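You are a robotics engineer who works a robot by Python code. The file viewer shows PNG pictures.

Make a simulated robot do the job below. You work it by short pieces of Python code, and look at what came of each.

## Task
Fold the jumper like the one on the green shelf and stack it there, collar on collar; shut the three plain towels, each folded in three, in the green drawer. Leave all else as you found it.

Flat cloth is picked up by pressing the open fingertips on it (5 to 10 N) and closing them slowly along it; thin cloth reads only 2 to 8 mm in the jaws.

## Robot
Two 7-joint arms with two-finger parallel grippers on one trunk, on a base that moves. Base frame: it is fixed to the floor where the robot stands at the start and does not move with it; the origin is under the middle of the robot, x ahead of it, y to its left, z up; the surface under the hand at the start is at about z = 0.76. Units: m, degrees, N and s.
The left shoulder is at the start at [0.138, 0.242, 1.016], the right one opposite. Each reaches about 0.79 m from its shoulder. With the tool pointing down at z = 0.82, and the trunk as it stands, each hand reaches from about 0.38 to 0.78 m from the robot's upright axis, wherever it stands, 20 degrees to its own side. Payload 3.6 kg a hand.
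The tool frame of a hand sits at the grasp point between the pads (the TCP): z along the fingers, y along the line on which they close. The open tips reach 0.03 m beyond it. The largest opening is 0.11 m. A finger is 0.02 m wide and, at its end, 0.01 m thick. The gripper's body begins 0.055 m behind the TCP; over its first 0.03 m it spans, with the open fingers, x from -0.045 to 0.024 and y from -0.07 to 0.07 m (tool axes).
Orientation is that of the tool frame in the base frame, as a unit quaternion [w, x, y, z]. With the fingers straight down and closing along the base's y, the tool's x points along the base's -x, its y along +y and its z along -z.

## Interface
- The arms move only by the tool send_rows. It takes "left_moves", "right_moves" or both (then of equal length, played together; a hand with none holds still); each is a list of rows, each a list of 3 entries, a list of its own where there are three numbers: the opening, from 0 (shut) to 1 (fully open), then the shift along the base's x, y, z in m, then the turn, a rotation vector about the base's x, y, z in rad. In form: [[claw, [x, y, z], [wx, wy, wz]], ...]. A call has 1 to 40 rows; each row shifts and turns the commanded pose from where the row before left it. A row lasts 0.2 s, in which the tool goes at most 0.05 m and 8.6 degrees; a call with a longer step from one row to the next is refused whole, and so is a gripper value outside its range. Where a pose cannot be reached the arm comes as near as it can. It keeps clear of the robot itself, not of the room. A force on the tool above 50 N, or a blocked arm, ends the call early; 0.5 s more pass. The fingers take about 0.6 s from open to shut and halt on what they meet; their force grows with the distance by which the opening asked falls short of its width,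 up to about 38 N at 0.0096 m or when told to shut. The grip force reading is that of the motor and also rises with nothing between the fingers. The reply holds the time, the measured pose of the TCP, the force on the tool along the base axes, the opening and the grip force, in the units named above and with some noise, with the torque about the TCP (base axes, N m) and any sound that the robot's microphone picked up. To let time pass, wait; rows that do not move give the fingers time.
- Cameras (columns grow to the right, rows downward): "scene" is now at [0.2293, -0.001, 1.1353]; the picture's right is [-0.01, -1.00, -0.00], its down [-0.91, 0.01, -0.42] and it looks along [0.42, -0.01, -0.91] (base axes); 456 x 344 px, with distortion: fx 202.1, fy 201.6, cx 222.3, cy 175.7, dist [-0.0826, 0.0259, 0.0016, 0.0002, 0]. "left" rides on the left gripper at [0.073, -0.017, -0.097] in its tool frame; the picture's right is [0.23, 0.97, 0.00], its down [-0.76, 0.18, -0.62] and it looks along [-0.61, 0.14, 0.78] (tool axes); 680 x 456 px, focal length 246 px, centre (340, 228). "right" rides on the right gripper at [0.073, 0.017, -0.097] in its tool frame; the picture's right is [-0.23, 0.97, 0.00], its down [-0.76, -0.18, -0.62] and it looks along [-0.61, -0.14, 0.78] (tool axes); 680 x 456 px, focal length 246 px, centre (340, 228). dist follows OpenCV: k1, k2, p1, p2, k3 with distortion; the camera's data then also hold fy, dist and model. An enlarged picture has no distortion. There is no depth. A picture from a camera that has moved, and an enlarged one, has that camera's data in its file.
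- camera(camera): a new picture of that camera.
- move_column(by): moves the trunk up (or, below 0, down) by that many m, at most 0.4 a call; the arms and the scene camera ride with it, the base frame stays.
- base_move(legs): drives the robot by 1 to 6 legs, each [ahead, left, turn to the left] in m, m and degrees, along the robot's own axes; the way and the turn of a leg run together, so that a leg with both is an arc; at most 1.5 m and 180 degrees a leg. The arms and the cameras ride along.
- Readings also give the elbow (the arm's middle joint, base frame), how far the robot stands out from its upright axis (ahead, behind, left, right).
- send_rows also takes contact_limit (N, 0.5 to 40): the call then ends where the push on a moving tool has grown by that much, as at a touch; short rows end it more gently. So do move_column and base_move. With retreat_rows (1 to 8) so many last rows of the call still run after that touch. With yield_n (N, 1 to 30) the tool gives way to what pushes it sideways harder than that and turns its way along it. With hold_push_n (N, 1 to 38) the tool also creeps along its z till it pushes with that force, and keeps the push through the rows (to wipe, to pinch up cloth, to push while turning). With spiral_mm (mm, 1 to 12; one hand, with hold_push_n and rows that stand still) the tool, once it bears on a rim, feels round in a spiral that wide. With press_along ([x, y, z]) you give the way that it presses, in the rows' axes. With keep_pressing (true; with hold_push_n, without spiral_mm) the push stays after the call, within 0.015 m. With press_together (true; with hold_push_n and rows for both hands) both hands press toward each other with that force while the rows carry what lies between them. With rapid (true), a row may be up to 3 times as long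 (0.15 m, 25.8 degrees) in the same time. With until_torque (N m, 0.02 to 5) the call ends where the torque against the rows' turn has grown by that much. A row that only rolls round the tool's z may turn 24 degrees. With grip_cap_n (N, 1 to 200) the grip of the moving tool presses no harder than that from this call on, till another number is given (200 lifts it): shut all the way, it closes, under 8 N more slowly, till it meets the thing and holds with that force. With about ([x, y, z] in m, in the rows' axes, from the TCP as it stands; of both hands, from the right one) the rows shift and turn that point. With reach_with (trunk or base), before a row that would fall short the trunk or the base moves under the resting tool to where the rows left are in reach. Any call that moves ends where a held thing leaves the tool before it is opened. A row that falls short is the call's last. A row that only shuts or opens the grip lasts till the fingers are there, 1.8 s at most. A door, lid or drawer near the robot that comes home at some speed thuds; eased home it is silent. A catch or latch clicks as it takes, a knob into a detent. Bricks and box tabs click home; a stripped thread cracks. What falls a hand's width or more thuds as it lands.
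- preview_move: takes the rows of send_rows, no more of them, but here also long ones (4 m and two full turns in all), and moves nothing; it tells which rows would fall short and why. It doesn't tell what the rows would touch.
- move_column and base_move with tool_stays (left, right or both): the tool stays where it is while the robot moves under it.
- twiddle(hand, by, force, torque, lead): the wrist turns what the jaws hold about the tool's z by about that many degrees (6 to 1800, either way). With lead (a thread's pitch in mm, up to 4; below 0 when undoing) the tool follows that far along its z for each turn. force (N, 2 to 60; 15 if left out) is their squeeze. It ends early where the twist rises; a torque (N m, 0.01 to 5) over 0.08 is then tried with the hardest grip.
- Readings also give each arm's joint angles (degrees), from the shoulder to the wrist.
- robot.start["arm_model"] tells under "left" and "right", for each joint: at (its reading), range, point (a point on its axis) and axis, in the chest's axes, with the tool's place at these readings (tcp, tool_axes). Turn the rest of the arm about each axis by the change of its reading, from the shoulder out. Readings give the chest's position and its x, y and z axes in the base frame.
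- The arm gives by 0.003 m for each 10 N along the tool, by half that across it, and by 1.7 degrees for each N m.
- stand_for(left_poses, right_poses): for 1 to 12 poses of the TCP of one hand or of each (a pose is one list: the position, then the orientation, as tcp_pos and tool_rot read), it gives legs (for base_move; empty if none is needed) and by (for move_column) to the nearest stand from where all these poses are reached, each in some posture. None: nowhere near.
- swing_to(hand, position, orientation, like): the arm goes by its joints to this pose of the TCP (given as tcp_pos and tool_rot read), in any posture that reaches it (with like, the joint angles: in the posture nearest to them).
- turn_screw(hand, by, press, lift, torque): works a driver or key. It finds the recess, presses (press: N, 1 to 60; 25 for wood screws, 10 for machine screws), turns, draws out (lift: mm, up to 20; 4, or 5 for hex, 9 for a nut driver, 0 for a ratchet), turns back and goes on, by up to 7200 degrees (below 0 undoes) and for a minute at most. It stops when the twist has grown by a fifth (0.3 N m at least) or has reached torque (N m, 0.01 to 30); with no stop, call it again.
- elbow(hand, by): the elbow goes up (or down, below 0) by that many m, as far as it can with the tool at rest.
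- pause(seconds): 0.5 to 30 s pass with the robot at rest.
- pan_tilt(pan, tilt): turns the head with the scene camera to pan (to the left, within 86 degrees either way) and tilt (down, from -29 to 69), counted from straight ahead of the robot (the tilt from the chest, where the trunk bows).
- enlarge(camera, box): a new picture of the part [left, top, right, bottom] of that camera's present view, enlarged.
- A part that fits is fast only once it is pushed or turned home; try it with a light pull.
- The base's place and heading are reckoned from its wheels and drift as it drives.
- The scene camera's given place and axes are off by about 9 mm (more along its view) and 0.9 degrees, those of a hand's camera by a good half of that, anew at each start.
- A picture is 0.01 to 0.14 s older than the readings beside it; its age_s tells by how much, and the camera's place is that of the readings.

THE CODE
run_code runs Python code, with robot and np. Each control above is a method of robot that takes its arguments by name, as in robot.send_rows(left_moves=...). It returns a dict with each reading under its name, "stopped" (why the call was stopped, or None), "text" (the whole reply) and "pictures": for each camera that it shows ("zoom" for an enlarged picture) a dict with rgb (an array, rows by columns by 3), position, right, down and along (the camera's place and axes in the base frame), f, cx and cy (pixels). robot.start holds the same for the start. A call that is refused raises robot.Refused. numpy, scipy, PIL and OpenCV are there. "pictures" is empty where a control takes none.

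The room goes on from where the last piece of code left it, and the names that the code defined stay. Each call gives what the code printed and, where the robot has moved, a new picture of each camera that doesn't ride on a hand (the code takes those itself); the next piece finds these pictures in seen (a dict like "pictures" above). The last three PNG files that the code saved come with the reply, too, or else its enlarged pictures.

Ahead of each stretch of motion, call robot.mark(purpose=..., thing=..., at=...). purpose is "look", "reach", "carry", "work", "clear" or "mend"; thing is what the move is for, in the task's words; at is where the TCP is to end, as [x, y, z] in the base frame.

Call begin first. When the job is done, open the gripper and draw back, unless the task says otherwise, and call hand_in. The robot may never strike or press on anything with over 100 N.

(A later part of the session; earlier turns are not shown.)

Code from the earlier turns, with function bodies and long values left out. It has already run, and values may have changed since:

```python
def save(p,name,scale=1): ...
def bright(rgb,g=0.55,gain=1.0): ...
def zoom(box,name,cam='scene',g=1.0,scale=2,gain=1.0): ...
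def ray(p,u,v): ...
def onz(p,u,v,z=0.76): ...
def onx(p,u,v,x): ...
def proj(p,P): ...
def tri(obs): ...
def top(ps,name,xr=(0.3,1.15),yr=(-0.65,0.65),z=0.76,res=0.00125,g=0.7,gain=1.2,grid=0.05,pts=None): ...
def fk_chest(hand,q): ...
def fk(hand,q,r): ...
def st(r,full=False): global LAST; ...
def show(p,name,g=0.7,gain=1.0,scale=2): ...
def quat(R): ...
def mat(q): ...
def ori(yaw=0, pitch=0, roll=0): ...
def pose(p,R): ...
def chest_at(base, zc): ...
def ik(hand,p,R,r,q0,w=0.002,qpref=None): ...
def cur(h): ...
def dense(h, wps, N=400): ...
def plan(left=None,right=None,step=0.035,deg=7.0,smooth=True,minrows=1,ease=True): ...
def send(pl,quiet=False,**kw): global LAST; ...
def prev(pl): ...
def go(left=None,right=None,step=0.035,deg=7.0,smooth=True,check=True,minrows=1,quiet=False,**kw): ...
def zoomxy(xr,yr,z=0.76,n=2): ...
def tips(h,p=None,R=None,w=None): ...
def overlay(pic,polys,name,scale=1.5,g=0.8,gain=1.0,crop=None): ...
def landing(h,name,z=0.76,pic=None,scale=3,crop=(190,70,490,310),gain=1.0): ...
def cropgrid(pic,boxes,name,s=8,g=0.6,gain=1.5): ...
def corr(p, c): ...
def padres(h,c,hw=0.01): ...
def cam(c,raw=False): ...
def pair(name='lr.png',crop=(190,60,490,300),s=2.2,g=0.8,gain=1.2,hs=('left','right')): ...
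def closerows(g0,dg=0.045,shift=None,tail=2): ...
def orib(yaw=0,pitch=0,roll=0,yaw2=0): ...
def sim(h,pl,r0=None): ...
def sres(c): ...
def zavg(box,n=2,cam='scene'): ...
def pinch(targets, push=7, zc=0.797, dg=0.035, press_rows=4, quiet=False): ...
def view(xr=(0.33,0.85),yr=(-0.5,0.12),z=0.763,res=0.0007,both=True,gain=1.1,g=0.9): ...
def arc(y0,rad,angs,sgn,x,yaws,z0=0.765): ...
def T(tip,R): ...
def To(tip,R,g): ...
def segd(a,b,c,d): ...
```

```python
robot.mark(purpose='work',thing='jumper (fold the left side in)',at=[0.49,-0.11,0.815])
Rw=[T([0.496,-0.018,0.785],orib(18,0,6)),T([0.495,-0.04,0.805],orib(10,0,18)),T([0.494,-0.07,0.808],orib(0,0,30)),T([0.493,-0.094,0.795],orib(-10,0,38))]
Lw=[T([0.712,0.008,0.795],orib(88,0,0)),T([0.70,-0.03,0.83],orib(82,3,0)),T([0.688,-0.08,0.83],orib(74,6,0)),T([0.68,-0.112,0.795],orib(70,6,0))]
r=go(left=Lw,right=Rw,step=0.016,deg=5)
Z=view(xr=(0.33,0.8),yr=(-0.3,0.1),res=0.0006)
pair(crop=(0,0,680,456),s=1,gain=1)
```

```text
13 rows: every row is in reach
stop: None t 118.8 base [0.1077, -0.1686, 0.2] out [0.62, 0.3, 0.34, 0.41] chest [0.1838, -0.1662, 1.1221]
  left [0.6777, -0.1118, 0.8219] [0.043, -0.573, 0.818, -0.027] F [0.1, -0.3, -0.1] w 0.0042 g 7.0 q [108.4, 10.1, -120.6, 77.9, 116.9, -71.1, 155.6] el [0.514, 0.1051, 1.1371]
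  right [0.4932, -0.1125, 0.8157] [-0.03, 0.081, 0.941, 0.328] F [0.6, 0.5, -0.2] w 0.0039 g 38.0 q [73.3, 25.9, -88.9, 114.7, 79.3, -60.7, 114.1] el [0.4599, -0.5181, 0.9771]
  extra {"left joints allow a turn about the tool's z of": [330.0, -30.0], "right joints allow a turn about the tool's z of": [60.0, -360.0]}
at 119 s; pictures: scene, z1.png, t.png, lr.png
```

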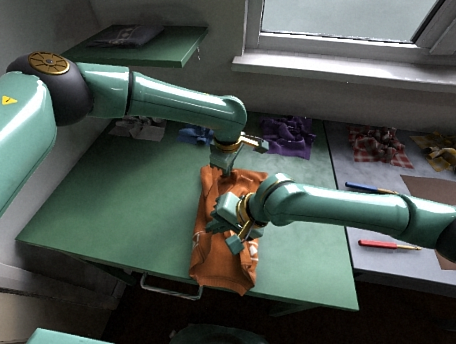

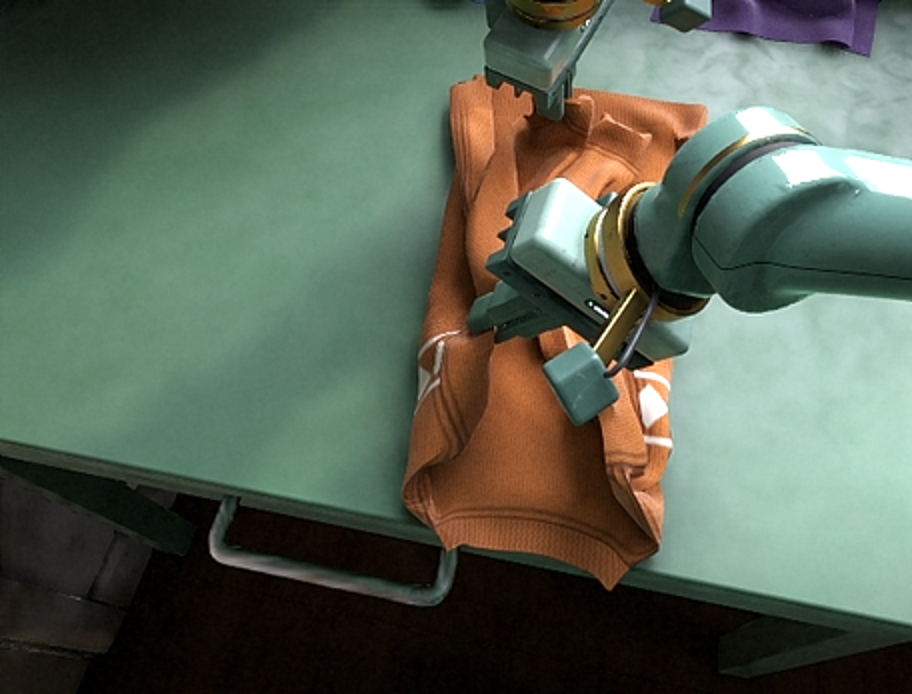

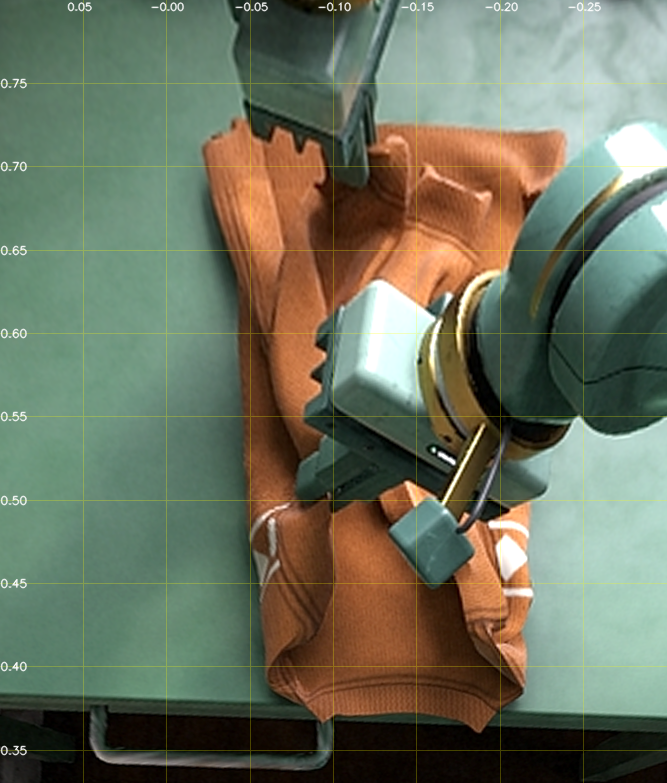

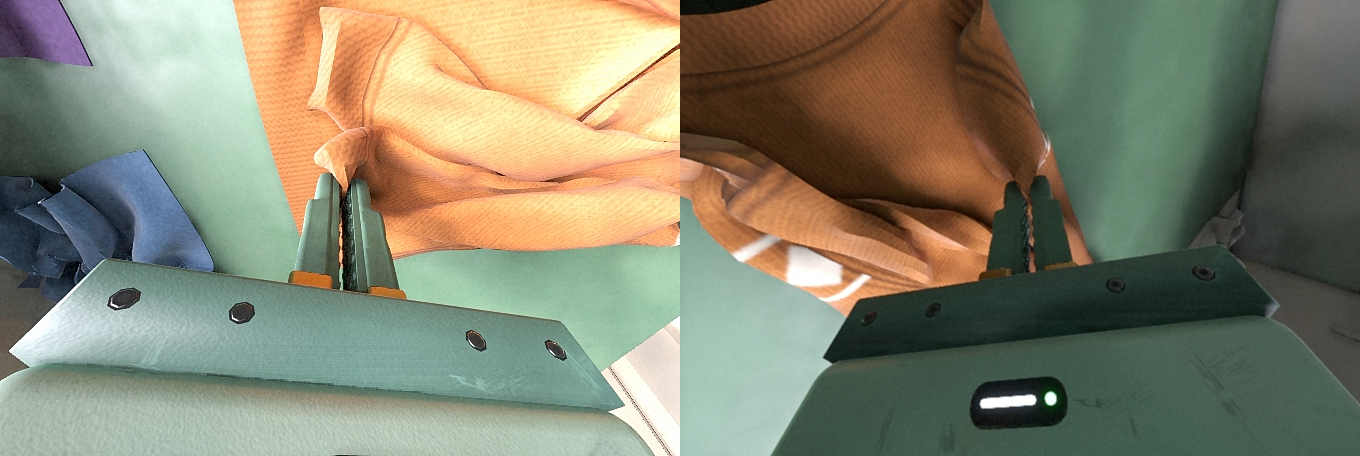

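```python
r=go(left=[T([0.679,-0.113,0.776],orib(70,6,0))],right=[T([0.493,-0.099,0.777],orib(-10,0,36))],step=0.008,quiet=True)
robot.mark(purpose='clear',thing='jumper (left side)',at=[0.60,-0.33,0.88])
pL,_,_=cur('left'); pR,_,_=cur('right')
r=go(left=[(pL+[0,0,0.002],None,0.22)],right=[(pR+[0,-0.002,0.006],None,0.2)],minrows=3,quiet=True,check=False)
r=go(left=[(pL+[0,0,0.035],None,0.25),([0.66,-0.05,0.88],orib(45),0.3),([0.64,0.05,0.885],orib(10),0.33)],
     right=[(pR+[0,-0.03,0.03],None,0.25),([0.52,-0.22,0.88],orib(-5,0,15),0.3),([0.60,-0.33,0.885],orib(0),0.33)],step=0.03)
Z=view(xr=(0.33,0.8),yr=(-0.3,0.05),res=0.0006)
pair(crop=(0,0,680,456),s=1,gain=1)
```

```text
4 rows: every row is in reach
11 rows: every row is in reach
stop: None t 124.0 base [0.1077, -0.1686, 0.2] out [0.59, 0.3, 0.5, 0.48] chest [0.1837, -0.1663, 1.1221]
  left [0.6396, 0.0496, 0.8843] [0.002, -0.087, 0.996, 0.001] F [0.1, -0.2, 0.3] w 0.0353 g 0.1 q [110.8, 41.4, -109.8, 97.9, 120.7, -89.6, 91.3] el [0.4541, 0.261, 1.1462]
  right [0.6004, -0.3305, 0.8857] [-0.002, 0.002, 1.0, 0.0] F [0.4, 0.2, -0.1] w 0.035 g 0.1 q [101.8, 39.1, -97.2, 106.1, 118.5, -99.9, 98.1] el [0.4631, -0.5821, 1.113]
  extra {"left joints allow a turn about the tool's z of": [280.0, -100.0], "right joints allow a turn about the tool's z of": [100.0, -300.0]}
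at 124 s; pictures: scene, z1.png, t.png, lr.png
```

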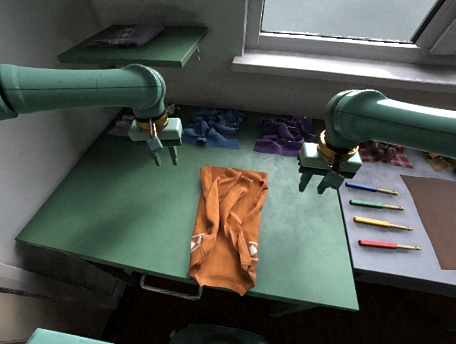

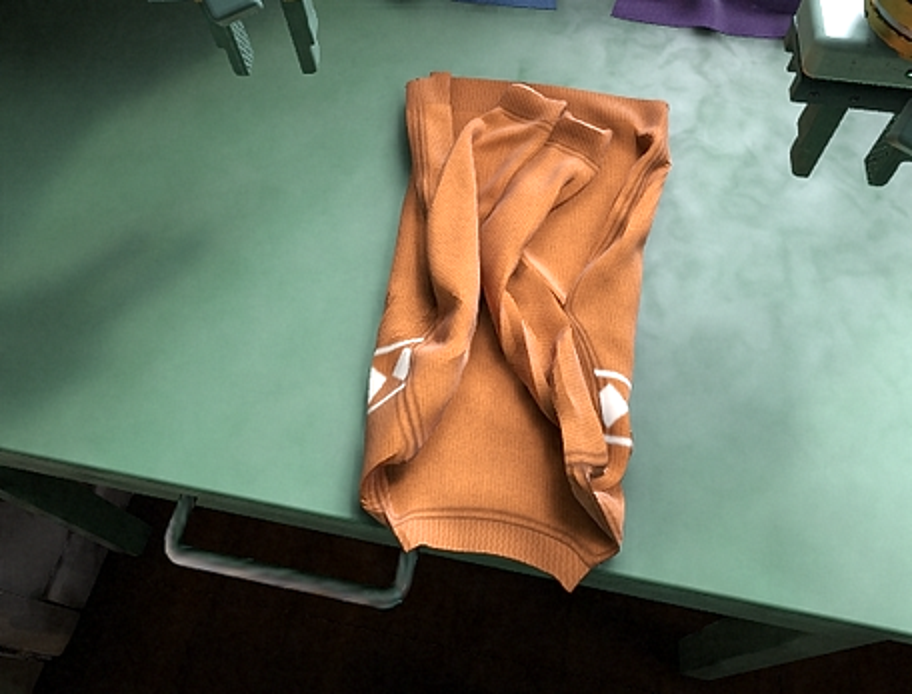

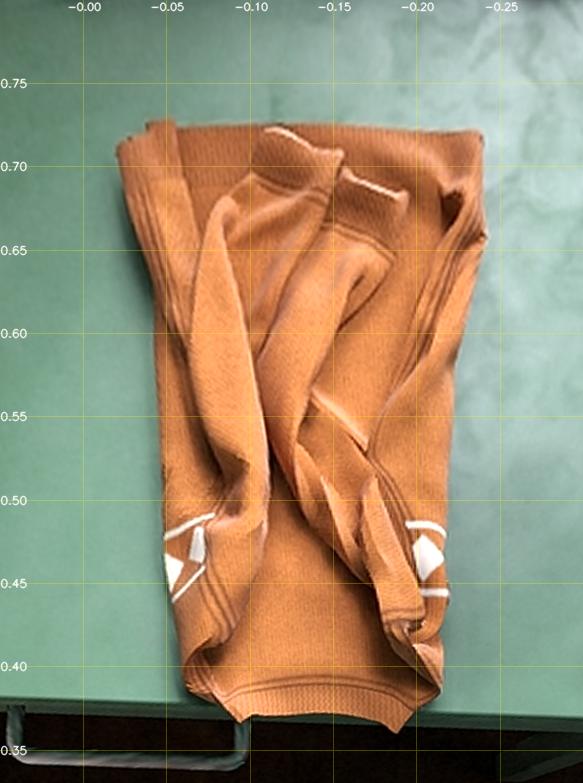

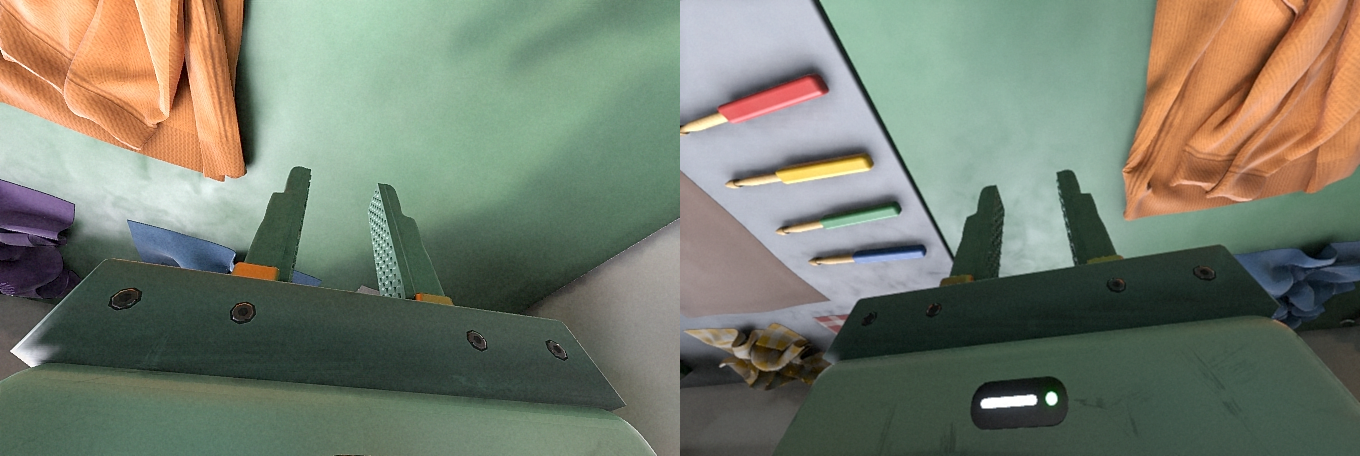

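```python
robot.mark(purpose='reach',thing='jumper (hem corners)',at=[0.70,-0.03,0.79])
r=go(left=[([0.68,0.0,0.855],orib(0),0.28),([0.697,-0.03,0.825],orib(-6),0.24)],
     right=[([0.66,-0.275,0.855],orib(0),0.28),([0.70,-0.231,0.825],orib(0),0.24)])
landing('left','l.png',scale=2.5,crop=(160,30,520,300));landing('right','r.png',scale=2.5,crop=(160,30,520,300))
Z=zoomxy((0.62,0.75),(-0.27,0.0)); show(Z,'z1.png',0.9,1.2)
```

```text
6 rows: every row is in reach
stop: None t 125.7 base [0.1077, -0.1686, 0.2] out [0.65, 0.3, 0.41, 0.35] chest [0.1837, -0.1665, 1.1222]
  left [0.6978, -0.0307, 0.8255] [0.0, 0.054, 0.999, -0.001] F [0.2, 0.1, 0.1] w 0.0272 g 0.0 q [99.4, 22.3, -105.2, 73.6, 117.8, -87.5, 70.7] el [0.5009, 0.168, 1.096]
  right [0.6992, -0.2311, 0.8249] [0.002, -0.003, 1.0, -0.002] F [0.2, -0.3, 0.1] w 0.0263 g 0.0 q [93.1, 11.9, -94.8, 65.6, 113.4, -96.2, 83.4] el [0.5089, -0.4439, 1.0669]
  extra {"left joints allow a turn about the tool's z of": [250.0, -120.0], "right joints allow a turn about the tool's z of": [110.0, -260.0]}
at 126 s; pictures: scene, l.png, r.png, z1.png
```

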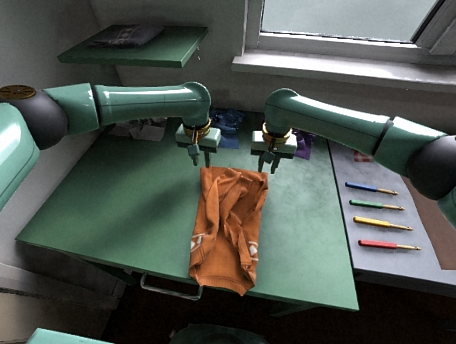

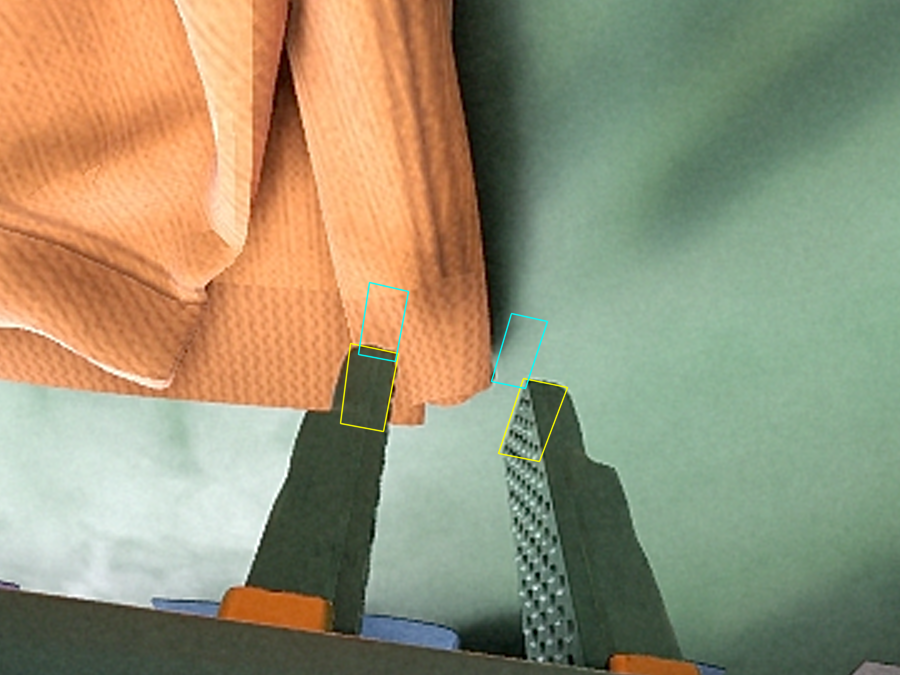

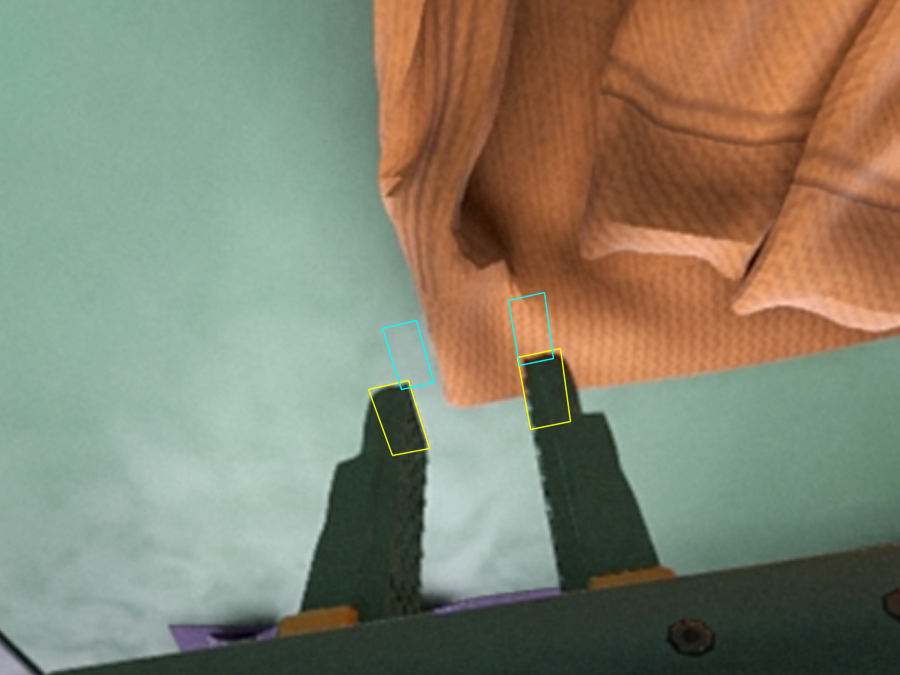

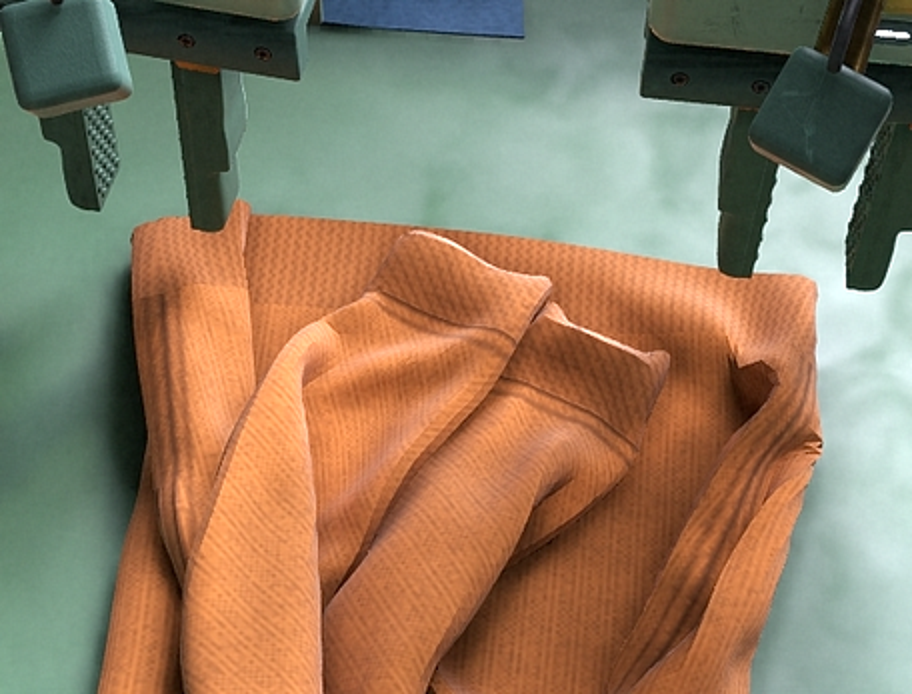

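```python
r=pinch({'left':([0.697,-0.0245],orib(-6),0.23,[-0.001,-0.009,0])},press_rows=5,dg=0.03)
robot.mark(purpose='work',thing='jumper (turn the left hem corner in)',at=[0.70,-0.085,0.81])
r=go(left=[T([0.697,-0.038,0.785],orib(-3)),T([0.699,-0.06,0.795],orib(0,3,4)),T([0.70,-0.08,0.783],orib(0,6,8))],right=[([0.69,-0.25,0.835],None,0.24),([0.685,-0.265,0.84],None,0.24),([0.685,-0.27,0.84],None,0.24)],step=0.012)
Z=zoomxy((0.6,0.75),(-0.2,0.0)); show(Z,'z1.png',0.9,1.2)
pair(crop=(160,0,520,300),s=2,gain=1)
```

```text
pressed {'left': ([0.6967, -0.0235, 0.7893], [-1.5, 1.0, 6.1])} None
stop: None t 130.0 base [0.1077, -0.1686, 0.2] out [0.65, 0.3, 0.4, 0.35] chest [0.1832, -0.1663, 1.1222]
  left [0.6961, -0.0323, 0.7894] [0.0, 0.052, 0.999, 0.001] F [0.3, 2.2, 8.1] w 0.0022 g 38.2 q [96.0, 20.7, -106.8, 70.7, 114.6, -83.2, 68.9] el [0.502, 0.1591, 1.077]
  right [0.6988, -0.2311, 0.8251] [0.004, -0.002, 1.0, -0.001] F [0.4, -0.2, -0.1] w 0.0263 g 0.1 q [93.1, 12.0, -94.8, 65.8, 113.3, -96.1, 83.5] el [0.5092, -0.4451, 1.0669]
  extra {"left joints allow a turn about the tool's z of": [240.0, -120.0]}
8 rows: every row is in reach
stop: None t 132.1 base [0.1077, -0.1686, 0.2] out [0.63, 0.3, 0.35, 0.39] chest [0.184, -0.1664, 1.1223]
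  left [0.6957, -0.0847, 0.8096] [0.051, 0.002, 0.996, 0.069] F [0.0, 0.1, 0.0] w 0.0022 g 38.1 q [100.4, 10.9, -111.4, 71.1, 111.4, -86.8, 87.8] el [0.5141, 0.107, 1.0979]
  right [0.6855, -0.2696, 0.8391] [0.003, -0.002, 1.0, -0.001] F [0.4, 0.4, 0.1] w 0.0263 g 0.1 q [94.8, 20.4, -94.9, 76.1, 114.2, -97.2, 85.7] el [0.502, -0.4899, 1.0769]
  extra {"left joints allow a turn about the tool's z of": [260.0, -100.0], "right joints allow a turn about the tool's z of": [90.0, -270.0]}
at 132 s; pictures: scene, z1.png, lr.png
```

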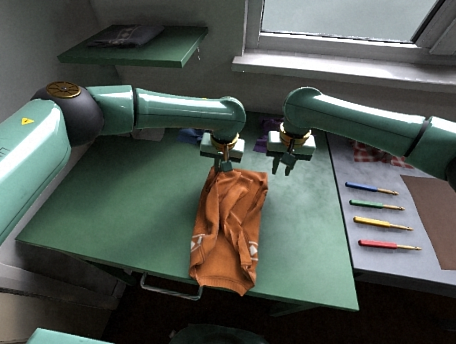

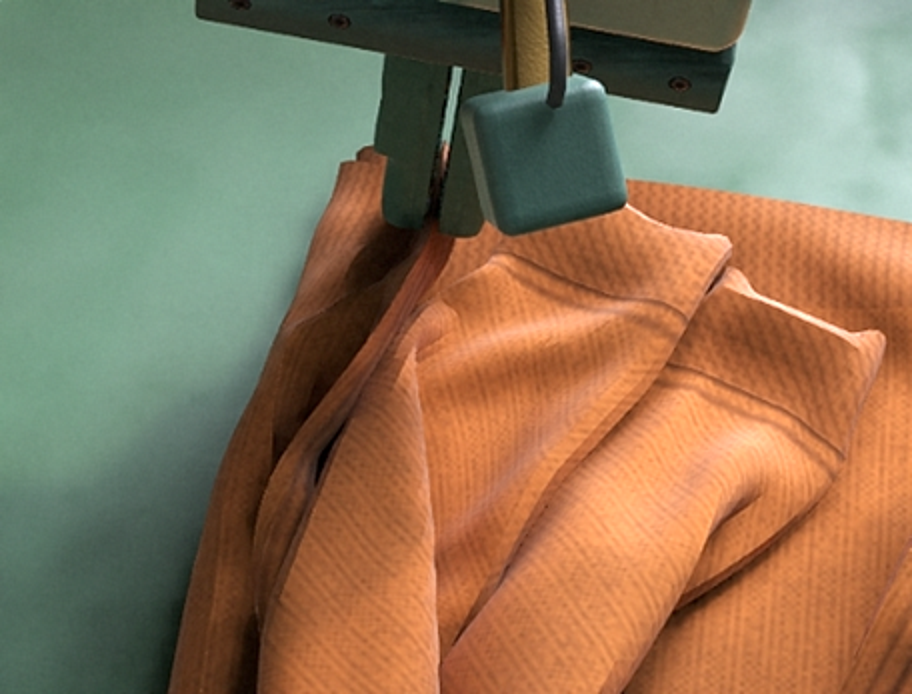

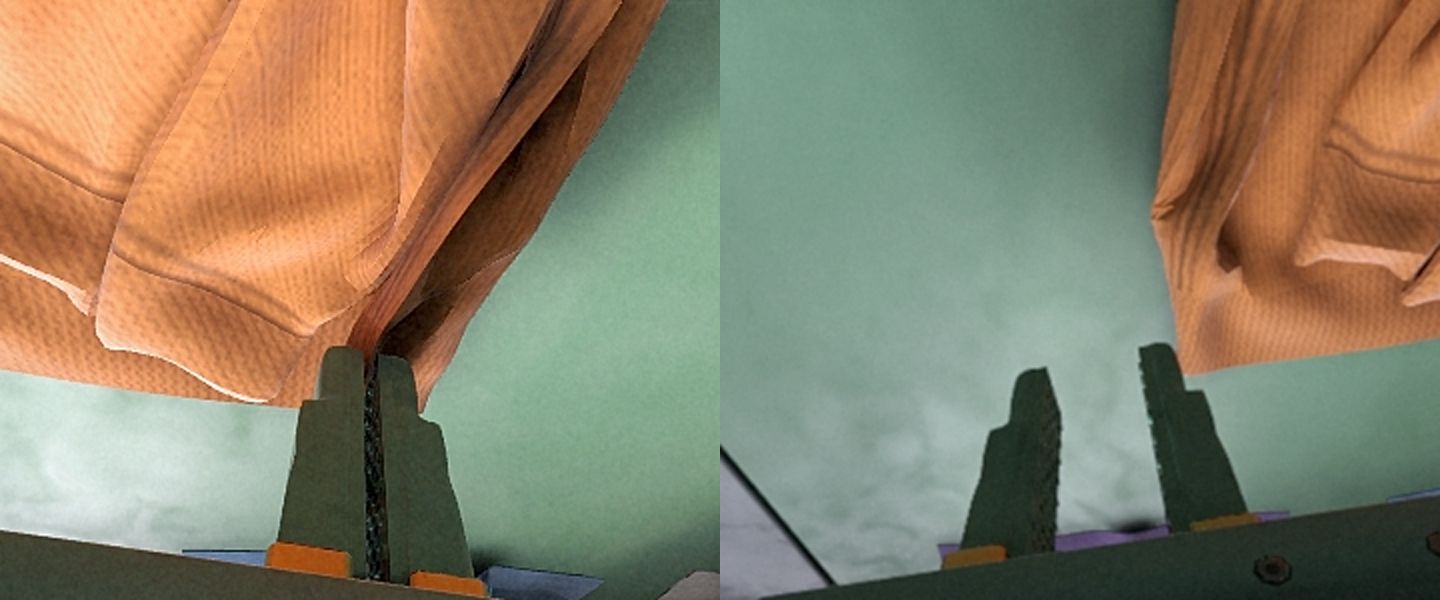

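```python
r=go(left=[T([0.70,-0.077,0.768],orib(0,6,8))],step=0.006,quiet=True,check=False)
robot.mark(purpose='clear',thing='jumper (left hem corner)',at=[0.62,0.04,0.87])
r=go(left=[(None,None,0.15)],minrows=2,quiet=True,check=False)
r=go(left=[To([0.70,-0.093,0.776],orib(0,6,8),0.15),To([0.698,-0.097,0.815],orib(0,6,8),0.15),To([0.66,-0.03,0.845],orib(-20,3,0),0.25),To([0.60,0.04,0.85],orib(-45,0,0),0.35)],step=0.022)
Z=view(xr=(0.33,0.8),yr=(-0.3,0.05),res=0.0006)
```

```text
12 rows: every row is in reach
stop: None t 137.3 base [0.1077, -0.1686, 0.2] out [0.63, 0.3, 0.51, 0.39] chest [0.1842, -0.1666, 1.1217]
  left [0.6003, 0.04, 0.8796] [-0.001, 0.385, 0.923, -0.002] F [0.0, 0.1, -0.1] w 0.0372 g 0.1 q [105.7, 45.4, -103.2, 107.7, 117.7, -94.4, 45.3] el [0.4429, 0.277, 1.1252]
  right [0.6856, -0.2696, 0.839] [0.003, -0.002, 1.0, -0.001] F [0.2, 0.4, -0.2] w 0.0263 g 0.2 q [94.9, 20.4, -94.9, 76.2, 114.3, -97.3, 85.8] el [0.5031, -0.4901, 1.0768]
  extra {"left joints allow a turn about the tool's z of": [230.0, -140.0]}
at 137 s; pictures: scene, z1.png, t.png
```

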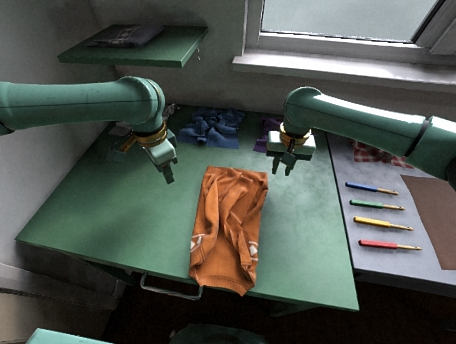

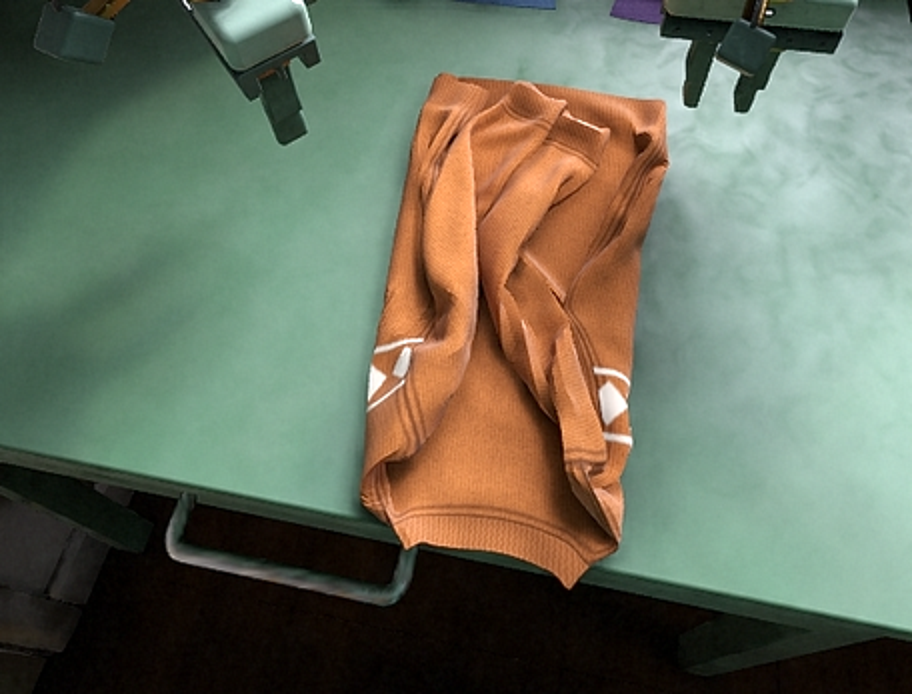

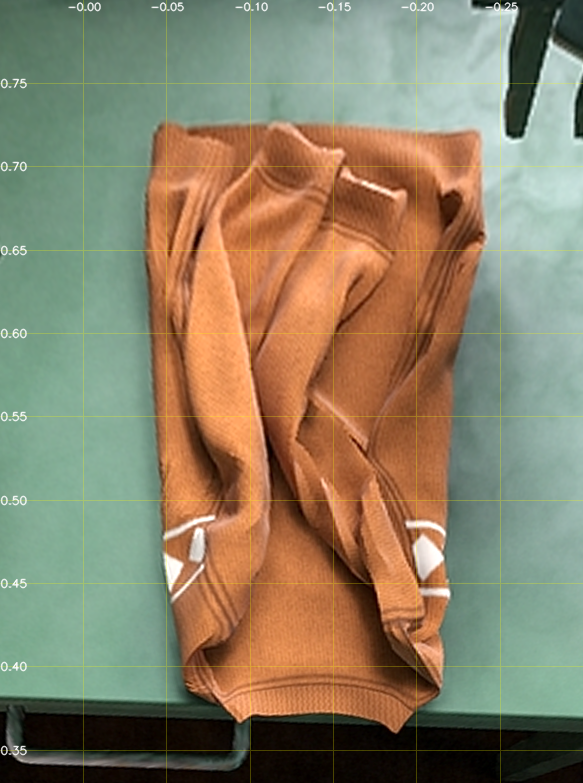

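```python
robot.mark(purpose='reach',thing='jumper (right hem corner)',at=[0.698,-0.231,0.79])
r=go(right=[([0.698,-0.231,0.815],orib(0),0.24)],step=0.02,quiet=True,check=False)
r=pinch({'right':([0.698,-0.231],orib(0),0.24,[0,0.002,0])},press_rows=5,dg=0.03)
if r['right_width']>0.0012:
    robot.mark(purpose='work',thing='jumper (turn the right hem corner in)',at=[0.698,-0.178,0.80])
    r=go(right=[T([0.698,-0.224,0.785],orib(0)),T([0.698,-0.203,0.797],orib(0,3,-4)),T([0.698,-0.182,0.787],orib(0,6,-8))],step=0.012)
Z=zoomxy((0.6,0.75),(-0.27,-0.05)); show(Z,'z1.png',0.9,1.2)
pair(crop=(160,0,520,300),s=2.5,gain=1,hs=('right',))
```

```text
pressed {'right': ([0.6976, -0.231, 0.7899], [0.1, -0.4, 7.3])} None
stop: None t 146.9 base [0.1077, -0.1686, 0.2] out [0.65, 0.3, 0.51, 0.34] chest [0.1836, -0.1663, 1.1216]
  left [0.6, 0.0399, 0.8799] [-0.001, 0.384, 0.923, -0.002] F [0.0, 0.0, -0.2] w 0.0372 g 0.1 q [105.7, 45.3, -103.2, 107.6, 117.7, -94.5, 45.3] el [0.443, 0.277, 1.1259]
  right [0.6976, -0.2287, 0.7902] [0.002, 0.001, 1.0, 0.003] F [0.0, -0.6, 7.7] w 0.0028 g 13.5 q [89.1, 10.7, -94.5, 62.6, 109.3, -92.7, 81.1] el [0.5059, -0.4379, 1.0449]
  extra {"right joints allow a turn about the tool's z of": [110.0, -250.0]}
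8 rows: every row is in reach
stop: None t 148.9 base [0.1077, -0.1686, 0.2] out [0.63, 0.3, 0.51, 0.3] chest [0.1842, -0.1661, 1.1216]
  left [0.6005, 0.0401, 0.8797] [-0.001, 0.384, 0.923, -0.002] F [0.1, -0.1, -0.1] w 0.0372 g 0.1 q [105.7, 45.3, -103.2, 107.6, 117.7, -94.5, 45.4] el [0.443, 0.277, 1.1259]
  right [0.6951, -0.1782, 0.8139] [0.052, -0.007, 0.996, -0.072] F [0.1, 0.1, 0.0] w 0.0028 g 13.6 q [93.2, 0.4, -98.8, 59.8, 107.3, -98.6, 91.5] el [0.5101, -0.3819, 1.0639]
  extra {"right joints allow a turn about the tool's z of": [80.0, -260.0]}
at 149 s; pictures: scene, z1.png, lr.png
```

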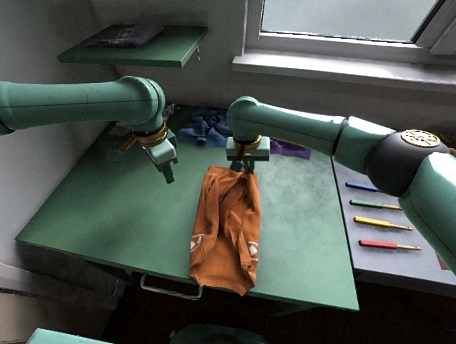

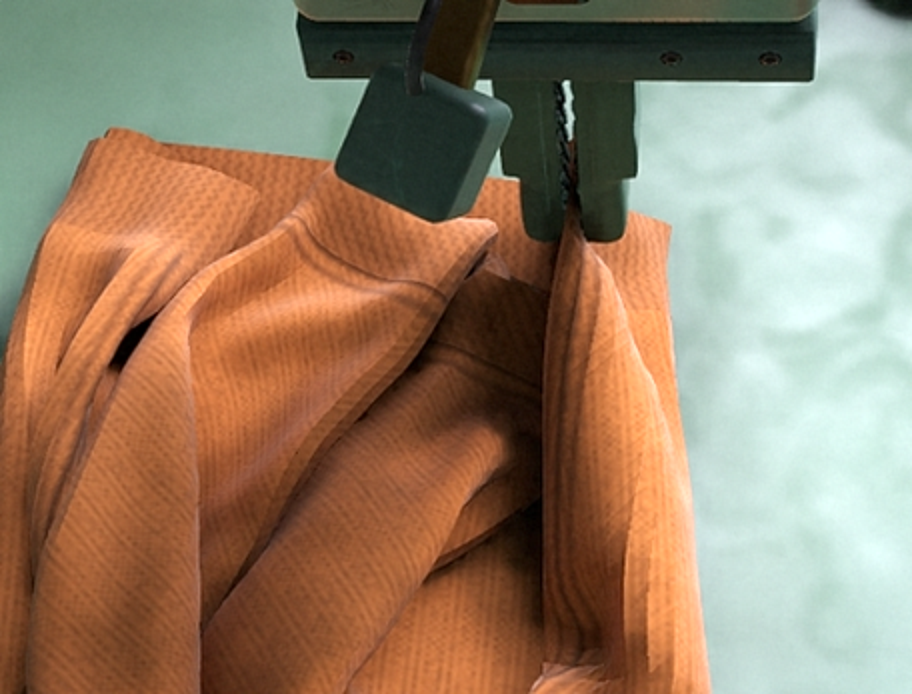

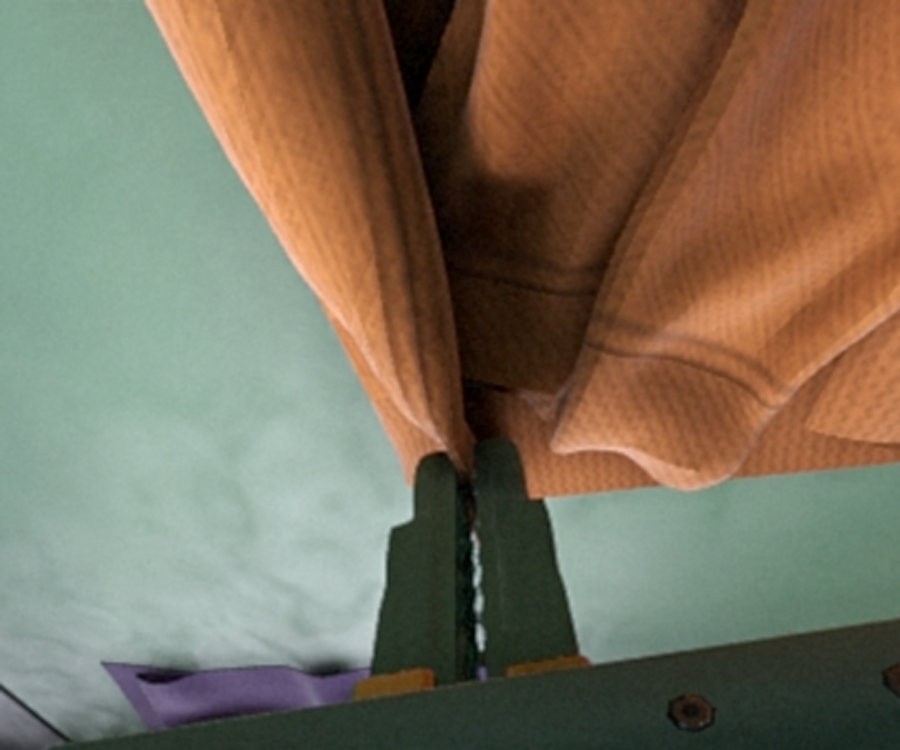

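```python
r=go(right=[T([0.698,-0.181,0.769],orib(0,6,-8))],step=0.006,quiet=True,check=False)
robot.mark(purpose='clear',thing='jumper (right hem corner)',at=[0.69,-0.16,0.845])
r=go(right=[(None,None,0.15)],minrows=2,quiet=True,check=False)
r=go(right=[To([0.698,-0.165,0.777],orib(0,6,-8),0.15),To([0.695,-0.162,0.815],orib(0,6,-8),0.15)],step=0.015,quiet=True,check=False)
robot.mark(purpose='reach',thing='jumper (shoulder corners)',at=[0.398,-0.2,0.79])
r=go(left=[([0.50,-0.01,0.87],orib(-70,2,-4),0.38),([0.40,-0.066,0.838],orib(-90,4,-8),0.38)],
     right=[([0.56,-0.23,0.875],orib(45,4,4),0.3),([0.398,-0.212,0.838],orib(90,4,8),0.38)])
landing('left','l.png',scale=2.5,crop=(160,30,520,300));landing('right','r.png',scale=2.5,crop=(160,30,520,300))
Z=zoomxy((0.35,0.75),(-0.27,0.0)); show(Z,'z1.png',0.9,1.2)
```

```text
14 rows: left hand would fall short: row 13, 14 (row 13: joint 4 at its end (1 is at the shoulder); short by 0.009 m and 1.0 degrees; the last pose is in reach with the trunk moved by 0.05 m; with reach_with the robot looks for a place from which the rows are in reach)
Traceback (most recent call last):
  File "code53", line 7, in <module>
    r=go(left=[([0.50,-0.01,0.87],orib(-70,2,-4),0.38),([0.40,-0.066,0.838],orib(-90,4,-8),0.38)],
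  File "code15", line 60, in go
    if check and not prev(pl): raise RuntimeError('not in reach')
                               ^^^^^^^^^^^^^^^^^^^^^^^^^^^^^^^^^^
RuntimeError: not in reach
at 152 s; pictures: scene
```

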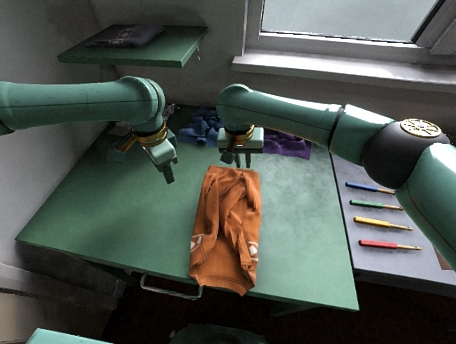

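```python
r=robot.base_move(legs=[[-0.045,0.02,0]]); st(r)
r=go(left=[([0.48,-0.01,0.87],orib(-70,2,-4),0.38),([0.40,-0.068,0.838],orib(-90,4,-7),0.38)],
     right=[([0.53,-0.22,0.875],orib(45,4,4),0.3),([0.398,-0.21,0.838],orib(90,4,7),0.38)])
landing('left','l.png',scale=2.5,crop=(160,30,520,300));landing('right','r.png',scale=2.5,crop=(160,30,520,300))
Z=view(xr=(0.33,0.8),yr=(-0.3,0.05),res=0.0006,both=False)
```

```text
stop: None t 153.7 base [0.0645, -0.1482, -0.3] out [0.62, 0.33, 0.51, 0.3] chest [0.1394, -0.1466, 1.1215]
  left [0.5557, 0.0602, 0.8794] [-0.001, 0.384, 0.923, -0.002] F [0.0, 0.0, 0.2] w 0.0372 g 0.1 q [105.7, 45.3, -103.2, 107.6, 117.7, -94.5, 45.4] el [0.3969, 0.2969, 1.125]
  right [0.647, -0.1375, 0.8441] [0.054, -0.007, 0.996, -0.071] F [0.4, 0.1, 0.0] w 0.0168 g 0.0 q [95.8, -2.1, -97.2, 59.3, 110.6, -102.6, 94.4] el [0.4661, -0.348, 1.079]
14 rows: every row is in reach
stop: None t 157.1 base [0.0646, -0.1483, -0.3] out [0.44, 0.33, 0.45, 0.43] chest [0.139, -0.1466, 1.1213]
  left [0.3997, -0.0686, 0.8389] [0.067, 0.704, 0.707, -0.019] F [-0.1, 0.2, 0.0] w 0.0403 g 0.0 q [95.5, 31.8, -104.3, 135.3, 94.2, -90.8, 43.7] el [0.435, 0.235, 1.077]
  right [0.3973, -0.2101, 0.8389] [0.068, -0.705, 0.706, 0.019] F [0.3, 0.2, -0.3] w 0.0414 g 0.0 q [85.3, 30.0, -94.5, 134.2, 96.9, -102.8, 47.0] el [0.4298, -0.5191, 1.032]
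  extra {"left joints allow a turn about the tool's z of": [210.0, -130.0], "right joints allow a turn about the tool's z of": [120.0, -220.0]}
at 157 s; pictures: scene, l.png, r.png, t.png
```

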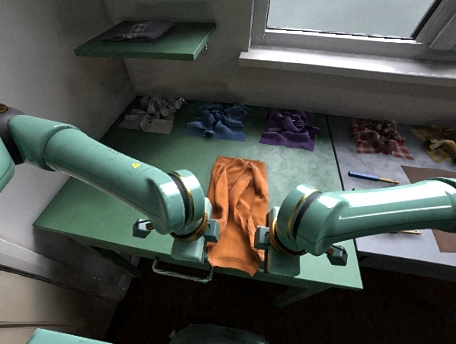

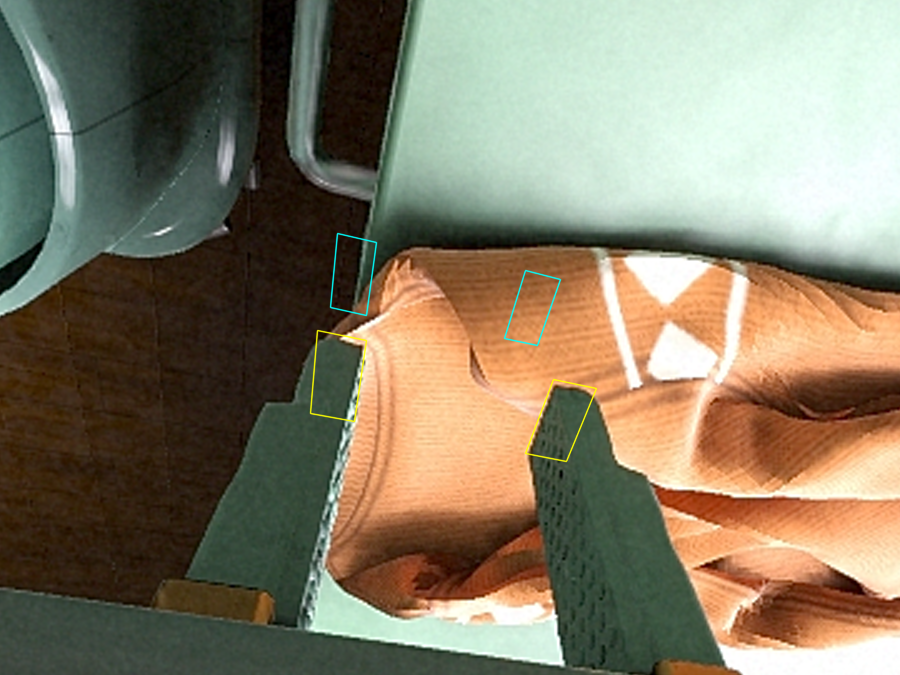

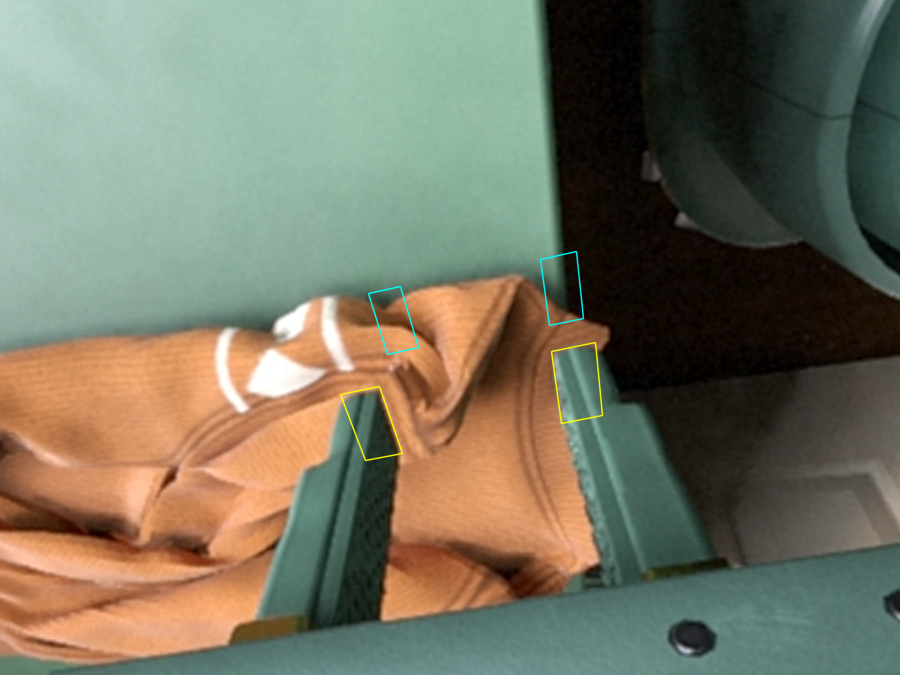

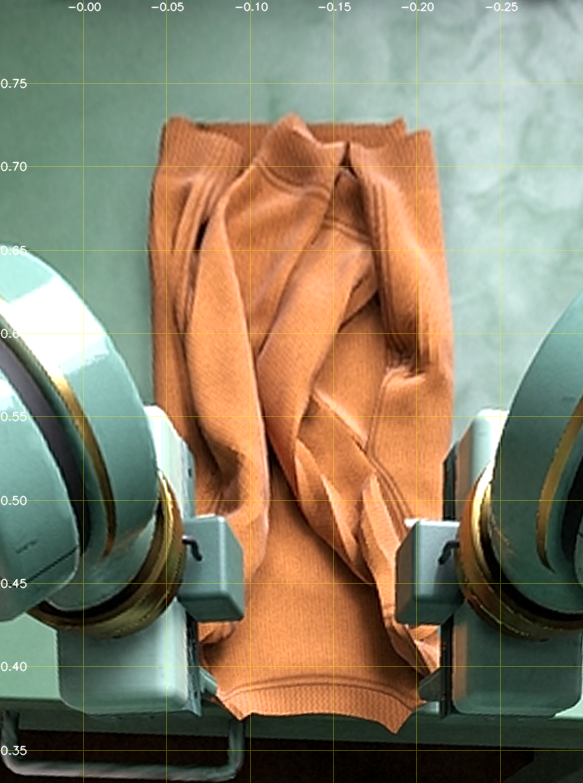

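```python
r=pinch({'left':([0.399,-0.069],orib(-90,1.5,-5),0.36,[0.002,0,0]),'right':([0.393,-0.2095],orib(90,1.5,5),0.36,[0.002,0,0])},press_rows=5,zc=0.80)
pair()
```

```text
pressed {'left': ([0.3989, -0.0687, 0.7934], [0.1, -0.1, 1.1]), 'right': ([0.3933, -0.2091, 0.7917], [0.3, 0.0, 4.1])} None
stop: None t 173.2 base [0.0646, -0.1483, -0.3] out [0.44, 0.33, 0.44, 0.43] chest [0.1386, -0.1467, 1.1214]
  left [0.401, -0.07, 0.791] [0.042, 0.706, 0.707, -0.021] F [0.3, 0.1, 6.9] w 0.0059 g 13.5 q [89.4, 29.9, -107.3, 129.0, 89.3, -88.9, 40.0] el [0.433, 0.2259, 1.0459]
  right [0.3961, -0.2083, 0.7918] [0.041, -0.703, 0.709, 0.022] F [1.3, -0.3, 8.2] w 0.0042 g 38.0 q [79.7, 28.5, -97.7, 128.2, 91.5, -100.6, 43.2] el [0.4229, -0.512, 1.0039]
  extra {"left joints allow a turn about the tool's z of": [210.0, -130.0], "right joints allow a turn about the tool's z of": [130.0, -210.0]}
at 173 s; pictures: scene, lr.png
```

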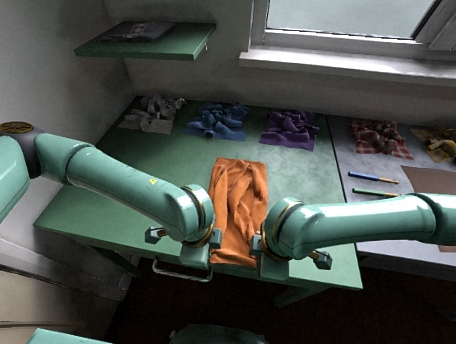

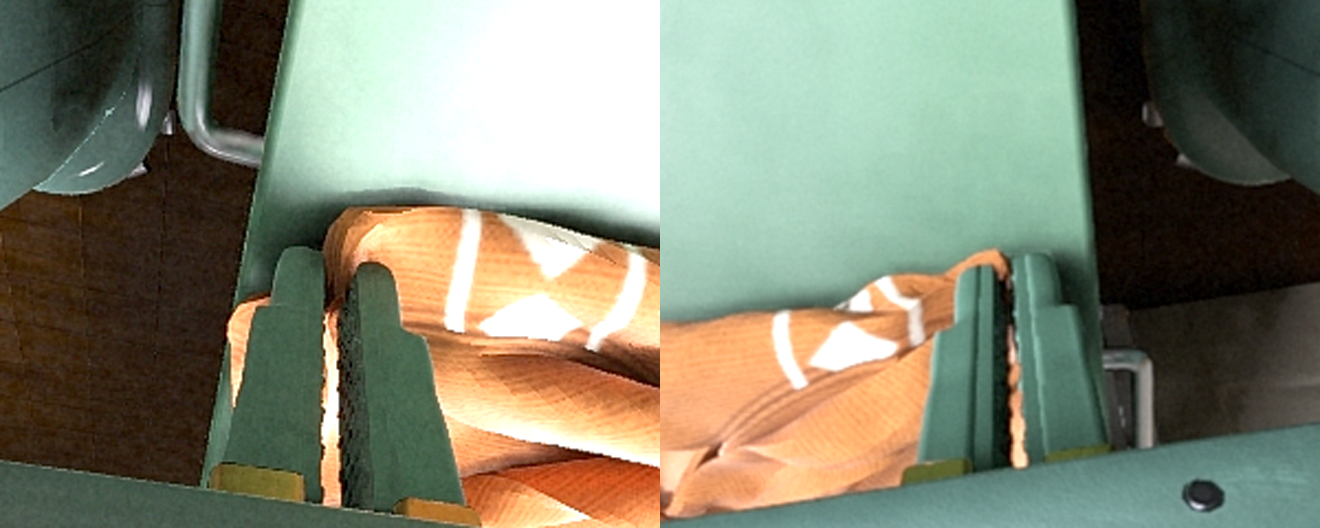

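```python
robot.mark(purpose='work',thing='jumper (fold in half, collar to hem)',at=[0.675,-0.195,0.815])
A=[(0.406,0.795,0,0.0),(0.44,0.85,0,0.002),(0.505,0.882,0,0.006)]
r=go(left=[T([x+0.003,-0.072+dy,z],orib(-90,p,-6)) for x,z,p,dy in A],right=[T([x-0.002,-0.206+dy,z],orib(90,p,6)) for x,z,p,dy in A],step=0.018,quiet=True)
r=robot.base_move(legs=[[0.09,0,0]]); st(r)
A=[(0.64,0.85,-12,0.010),(0.668,0.805,-22,0.012)]
pl=plan(left=[T([x+0.003,-0.072+dy,z],orib(-90,p,-6)) for x,z,p,dy in A],right=[T([x-0.002,-0.206+dy,z],orib(90,p,6)) for x,z,p,dy in A],step=0.016)
if prev(pl): r=send(pl)
Z=view(xr=(0.45,0.8),yr=(-0.28,0.02),res=0.0005)
pair(crop=(0,0,680,456),s=1,gain=1)
```

```text
11 rows: every row is in reach
stop: None t 178.0 base [0.1547, -0.1485, 0.1] out [0.5, 0.31, 0.44, 0.42] chest [0.2318, -0.1464, 1.1213]
  left [0.6003, -0.0619, 0.9089] [0.036, 0.707, 0.706, -0.036] F [-0.1, -0.1, 0.0] w 0.0042 g 38.1 q [105.1, 32.2, -96.8, 114.1, 118.9, -93.7, 19.6] el [0.5289, 0.2371, 1.1281]
  right [0.5953, -0.203, 0.9089] [-0.033, 0.707, -0.706, -0.036] F [0.3, 1.2, -0.7] w 0.0039 g 38.2 q [96.9, 27.4, -87.5, 112.3, 119.0, -104.3, 27.5] el [0.54, -0.506, 1.0921]
9 rows: every row is in reach
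stop: None t 180.4 base [0.1545, -0.1485, 0.1] out [0.65, 0.31, 0.38, 0.35] chest [0.2313, -0.1464, 1.1213]
  left [0.6815, -0.0573, 0.8325] [-0.093, 0.702, 0.686, -0.17] F [0.2, 0.2, 0.8] w 0.0042 g 38.0 q [93.6, 17.8, -96.4, 68.2, 139.9, -106.6, -8.7] el [0.5509, 0.163, 1.068]
  right [0.6764, -0.1969, 0.8321] [0.097, 0.7, -0.686, -0.17] F [0.0, 0.9, 0.2] w 0.0039 g 38.1 q [88.1, 12.6, -86.9, 65.5, 135.7, -113.8, -1.0] el [0.5521, -0.427, 1.0431]
  extra {"left joints allow a turn about the tool's z of": [200.0, -200.0], "right joints allow a turn about the tool's z of": [200.0, -200.0]}
at 181 s; pictures: scene, z1.png, t.png, lr.png
```

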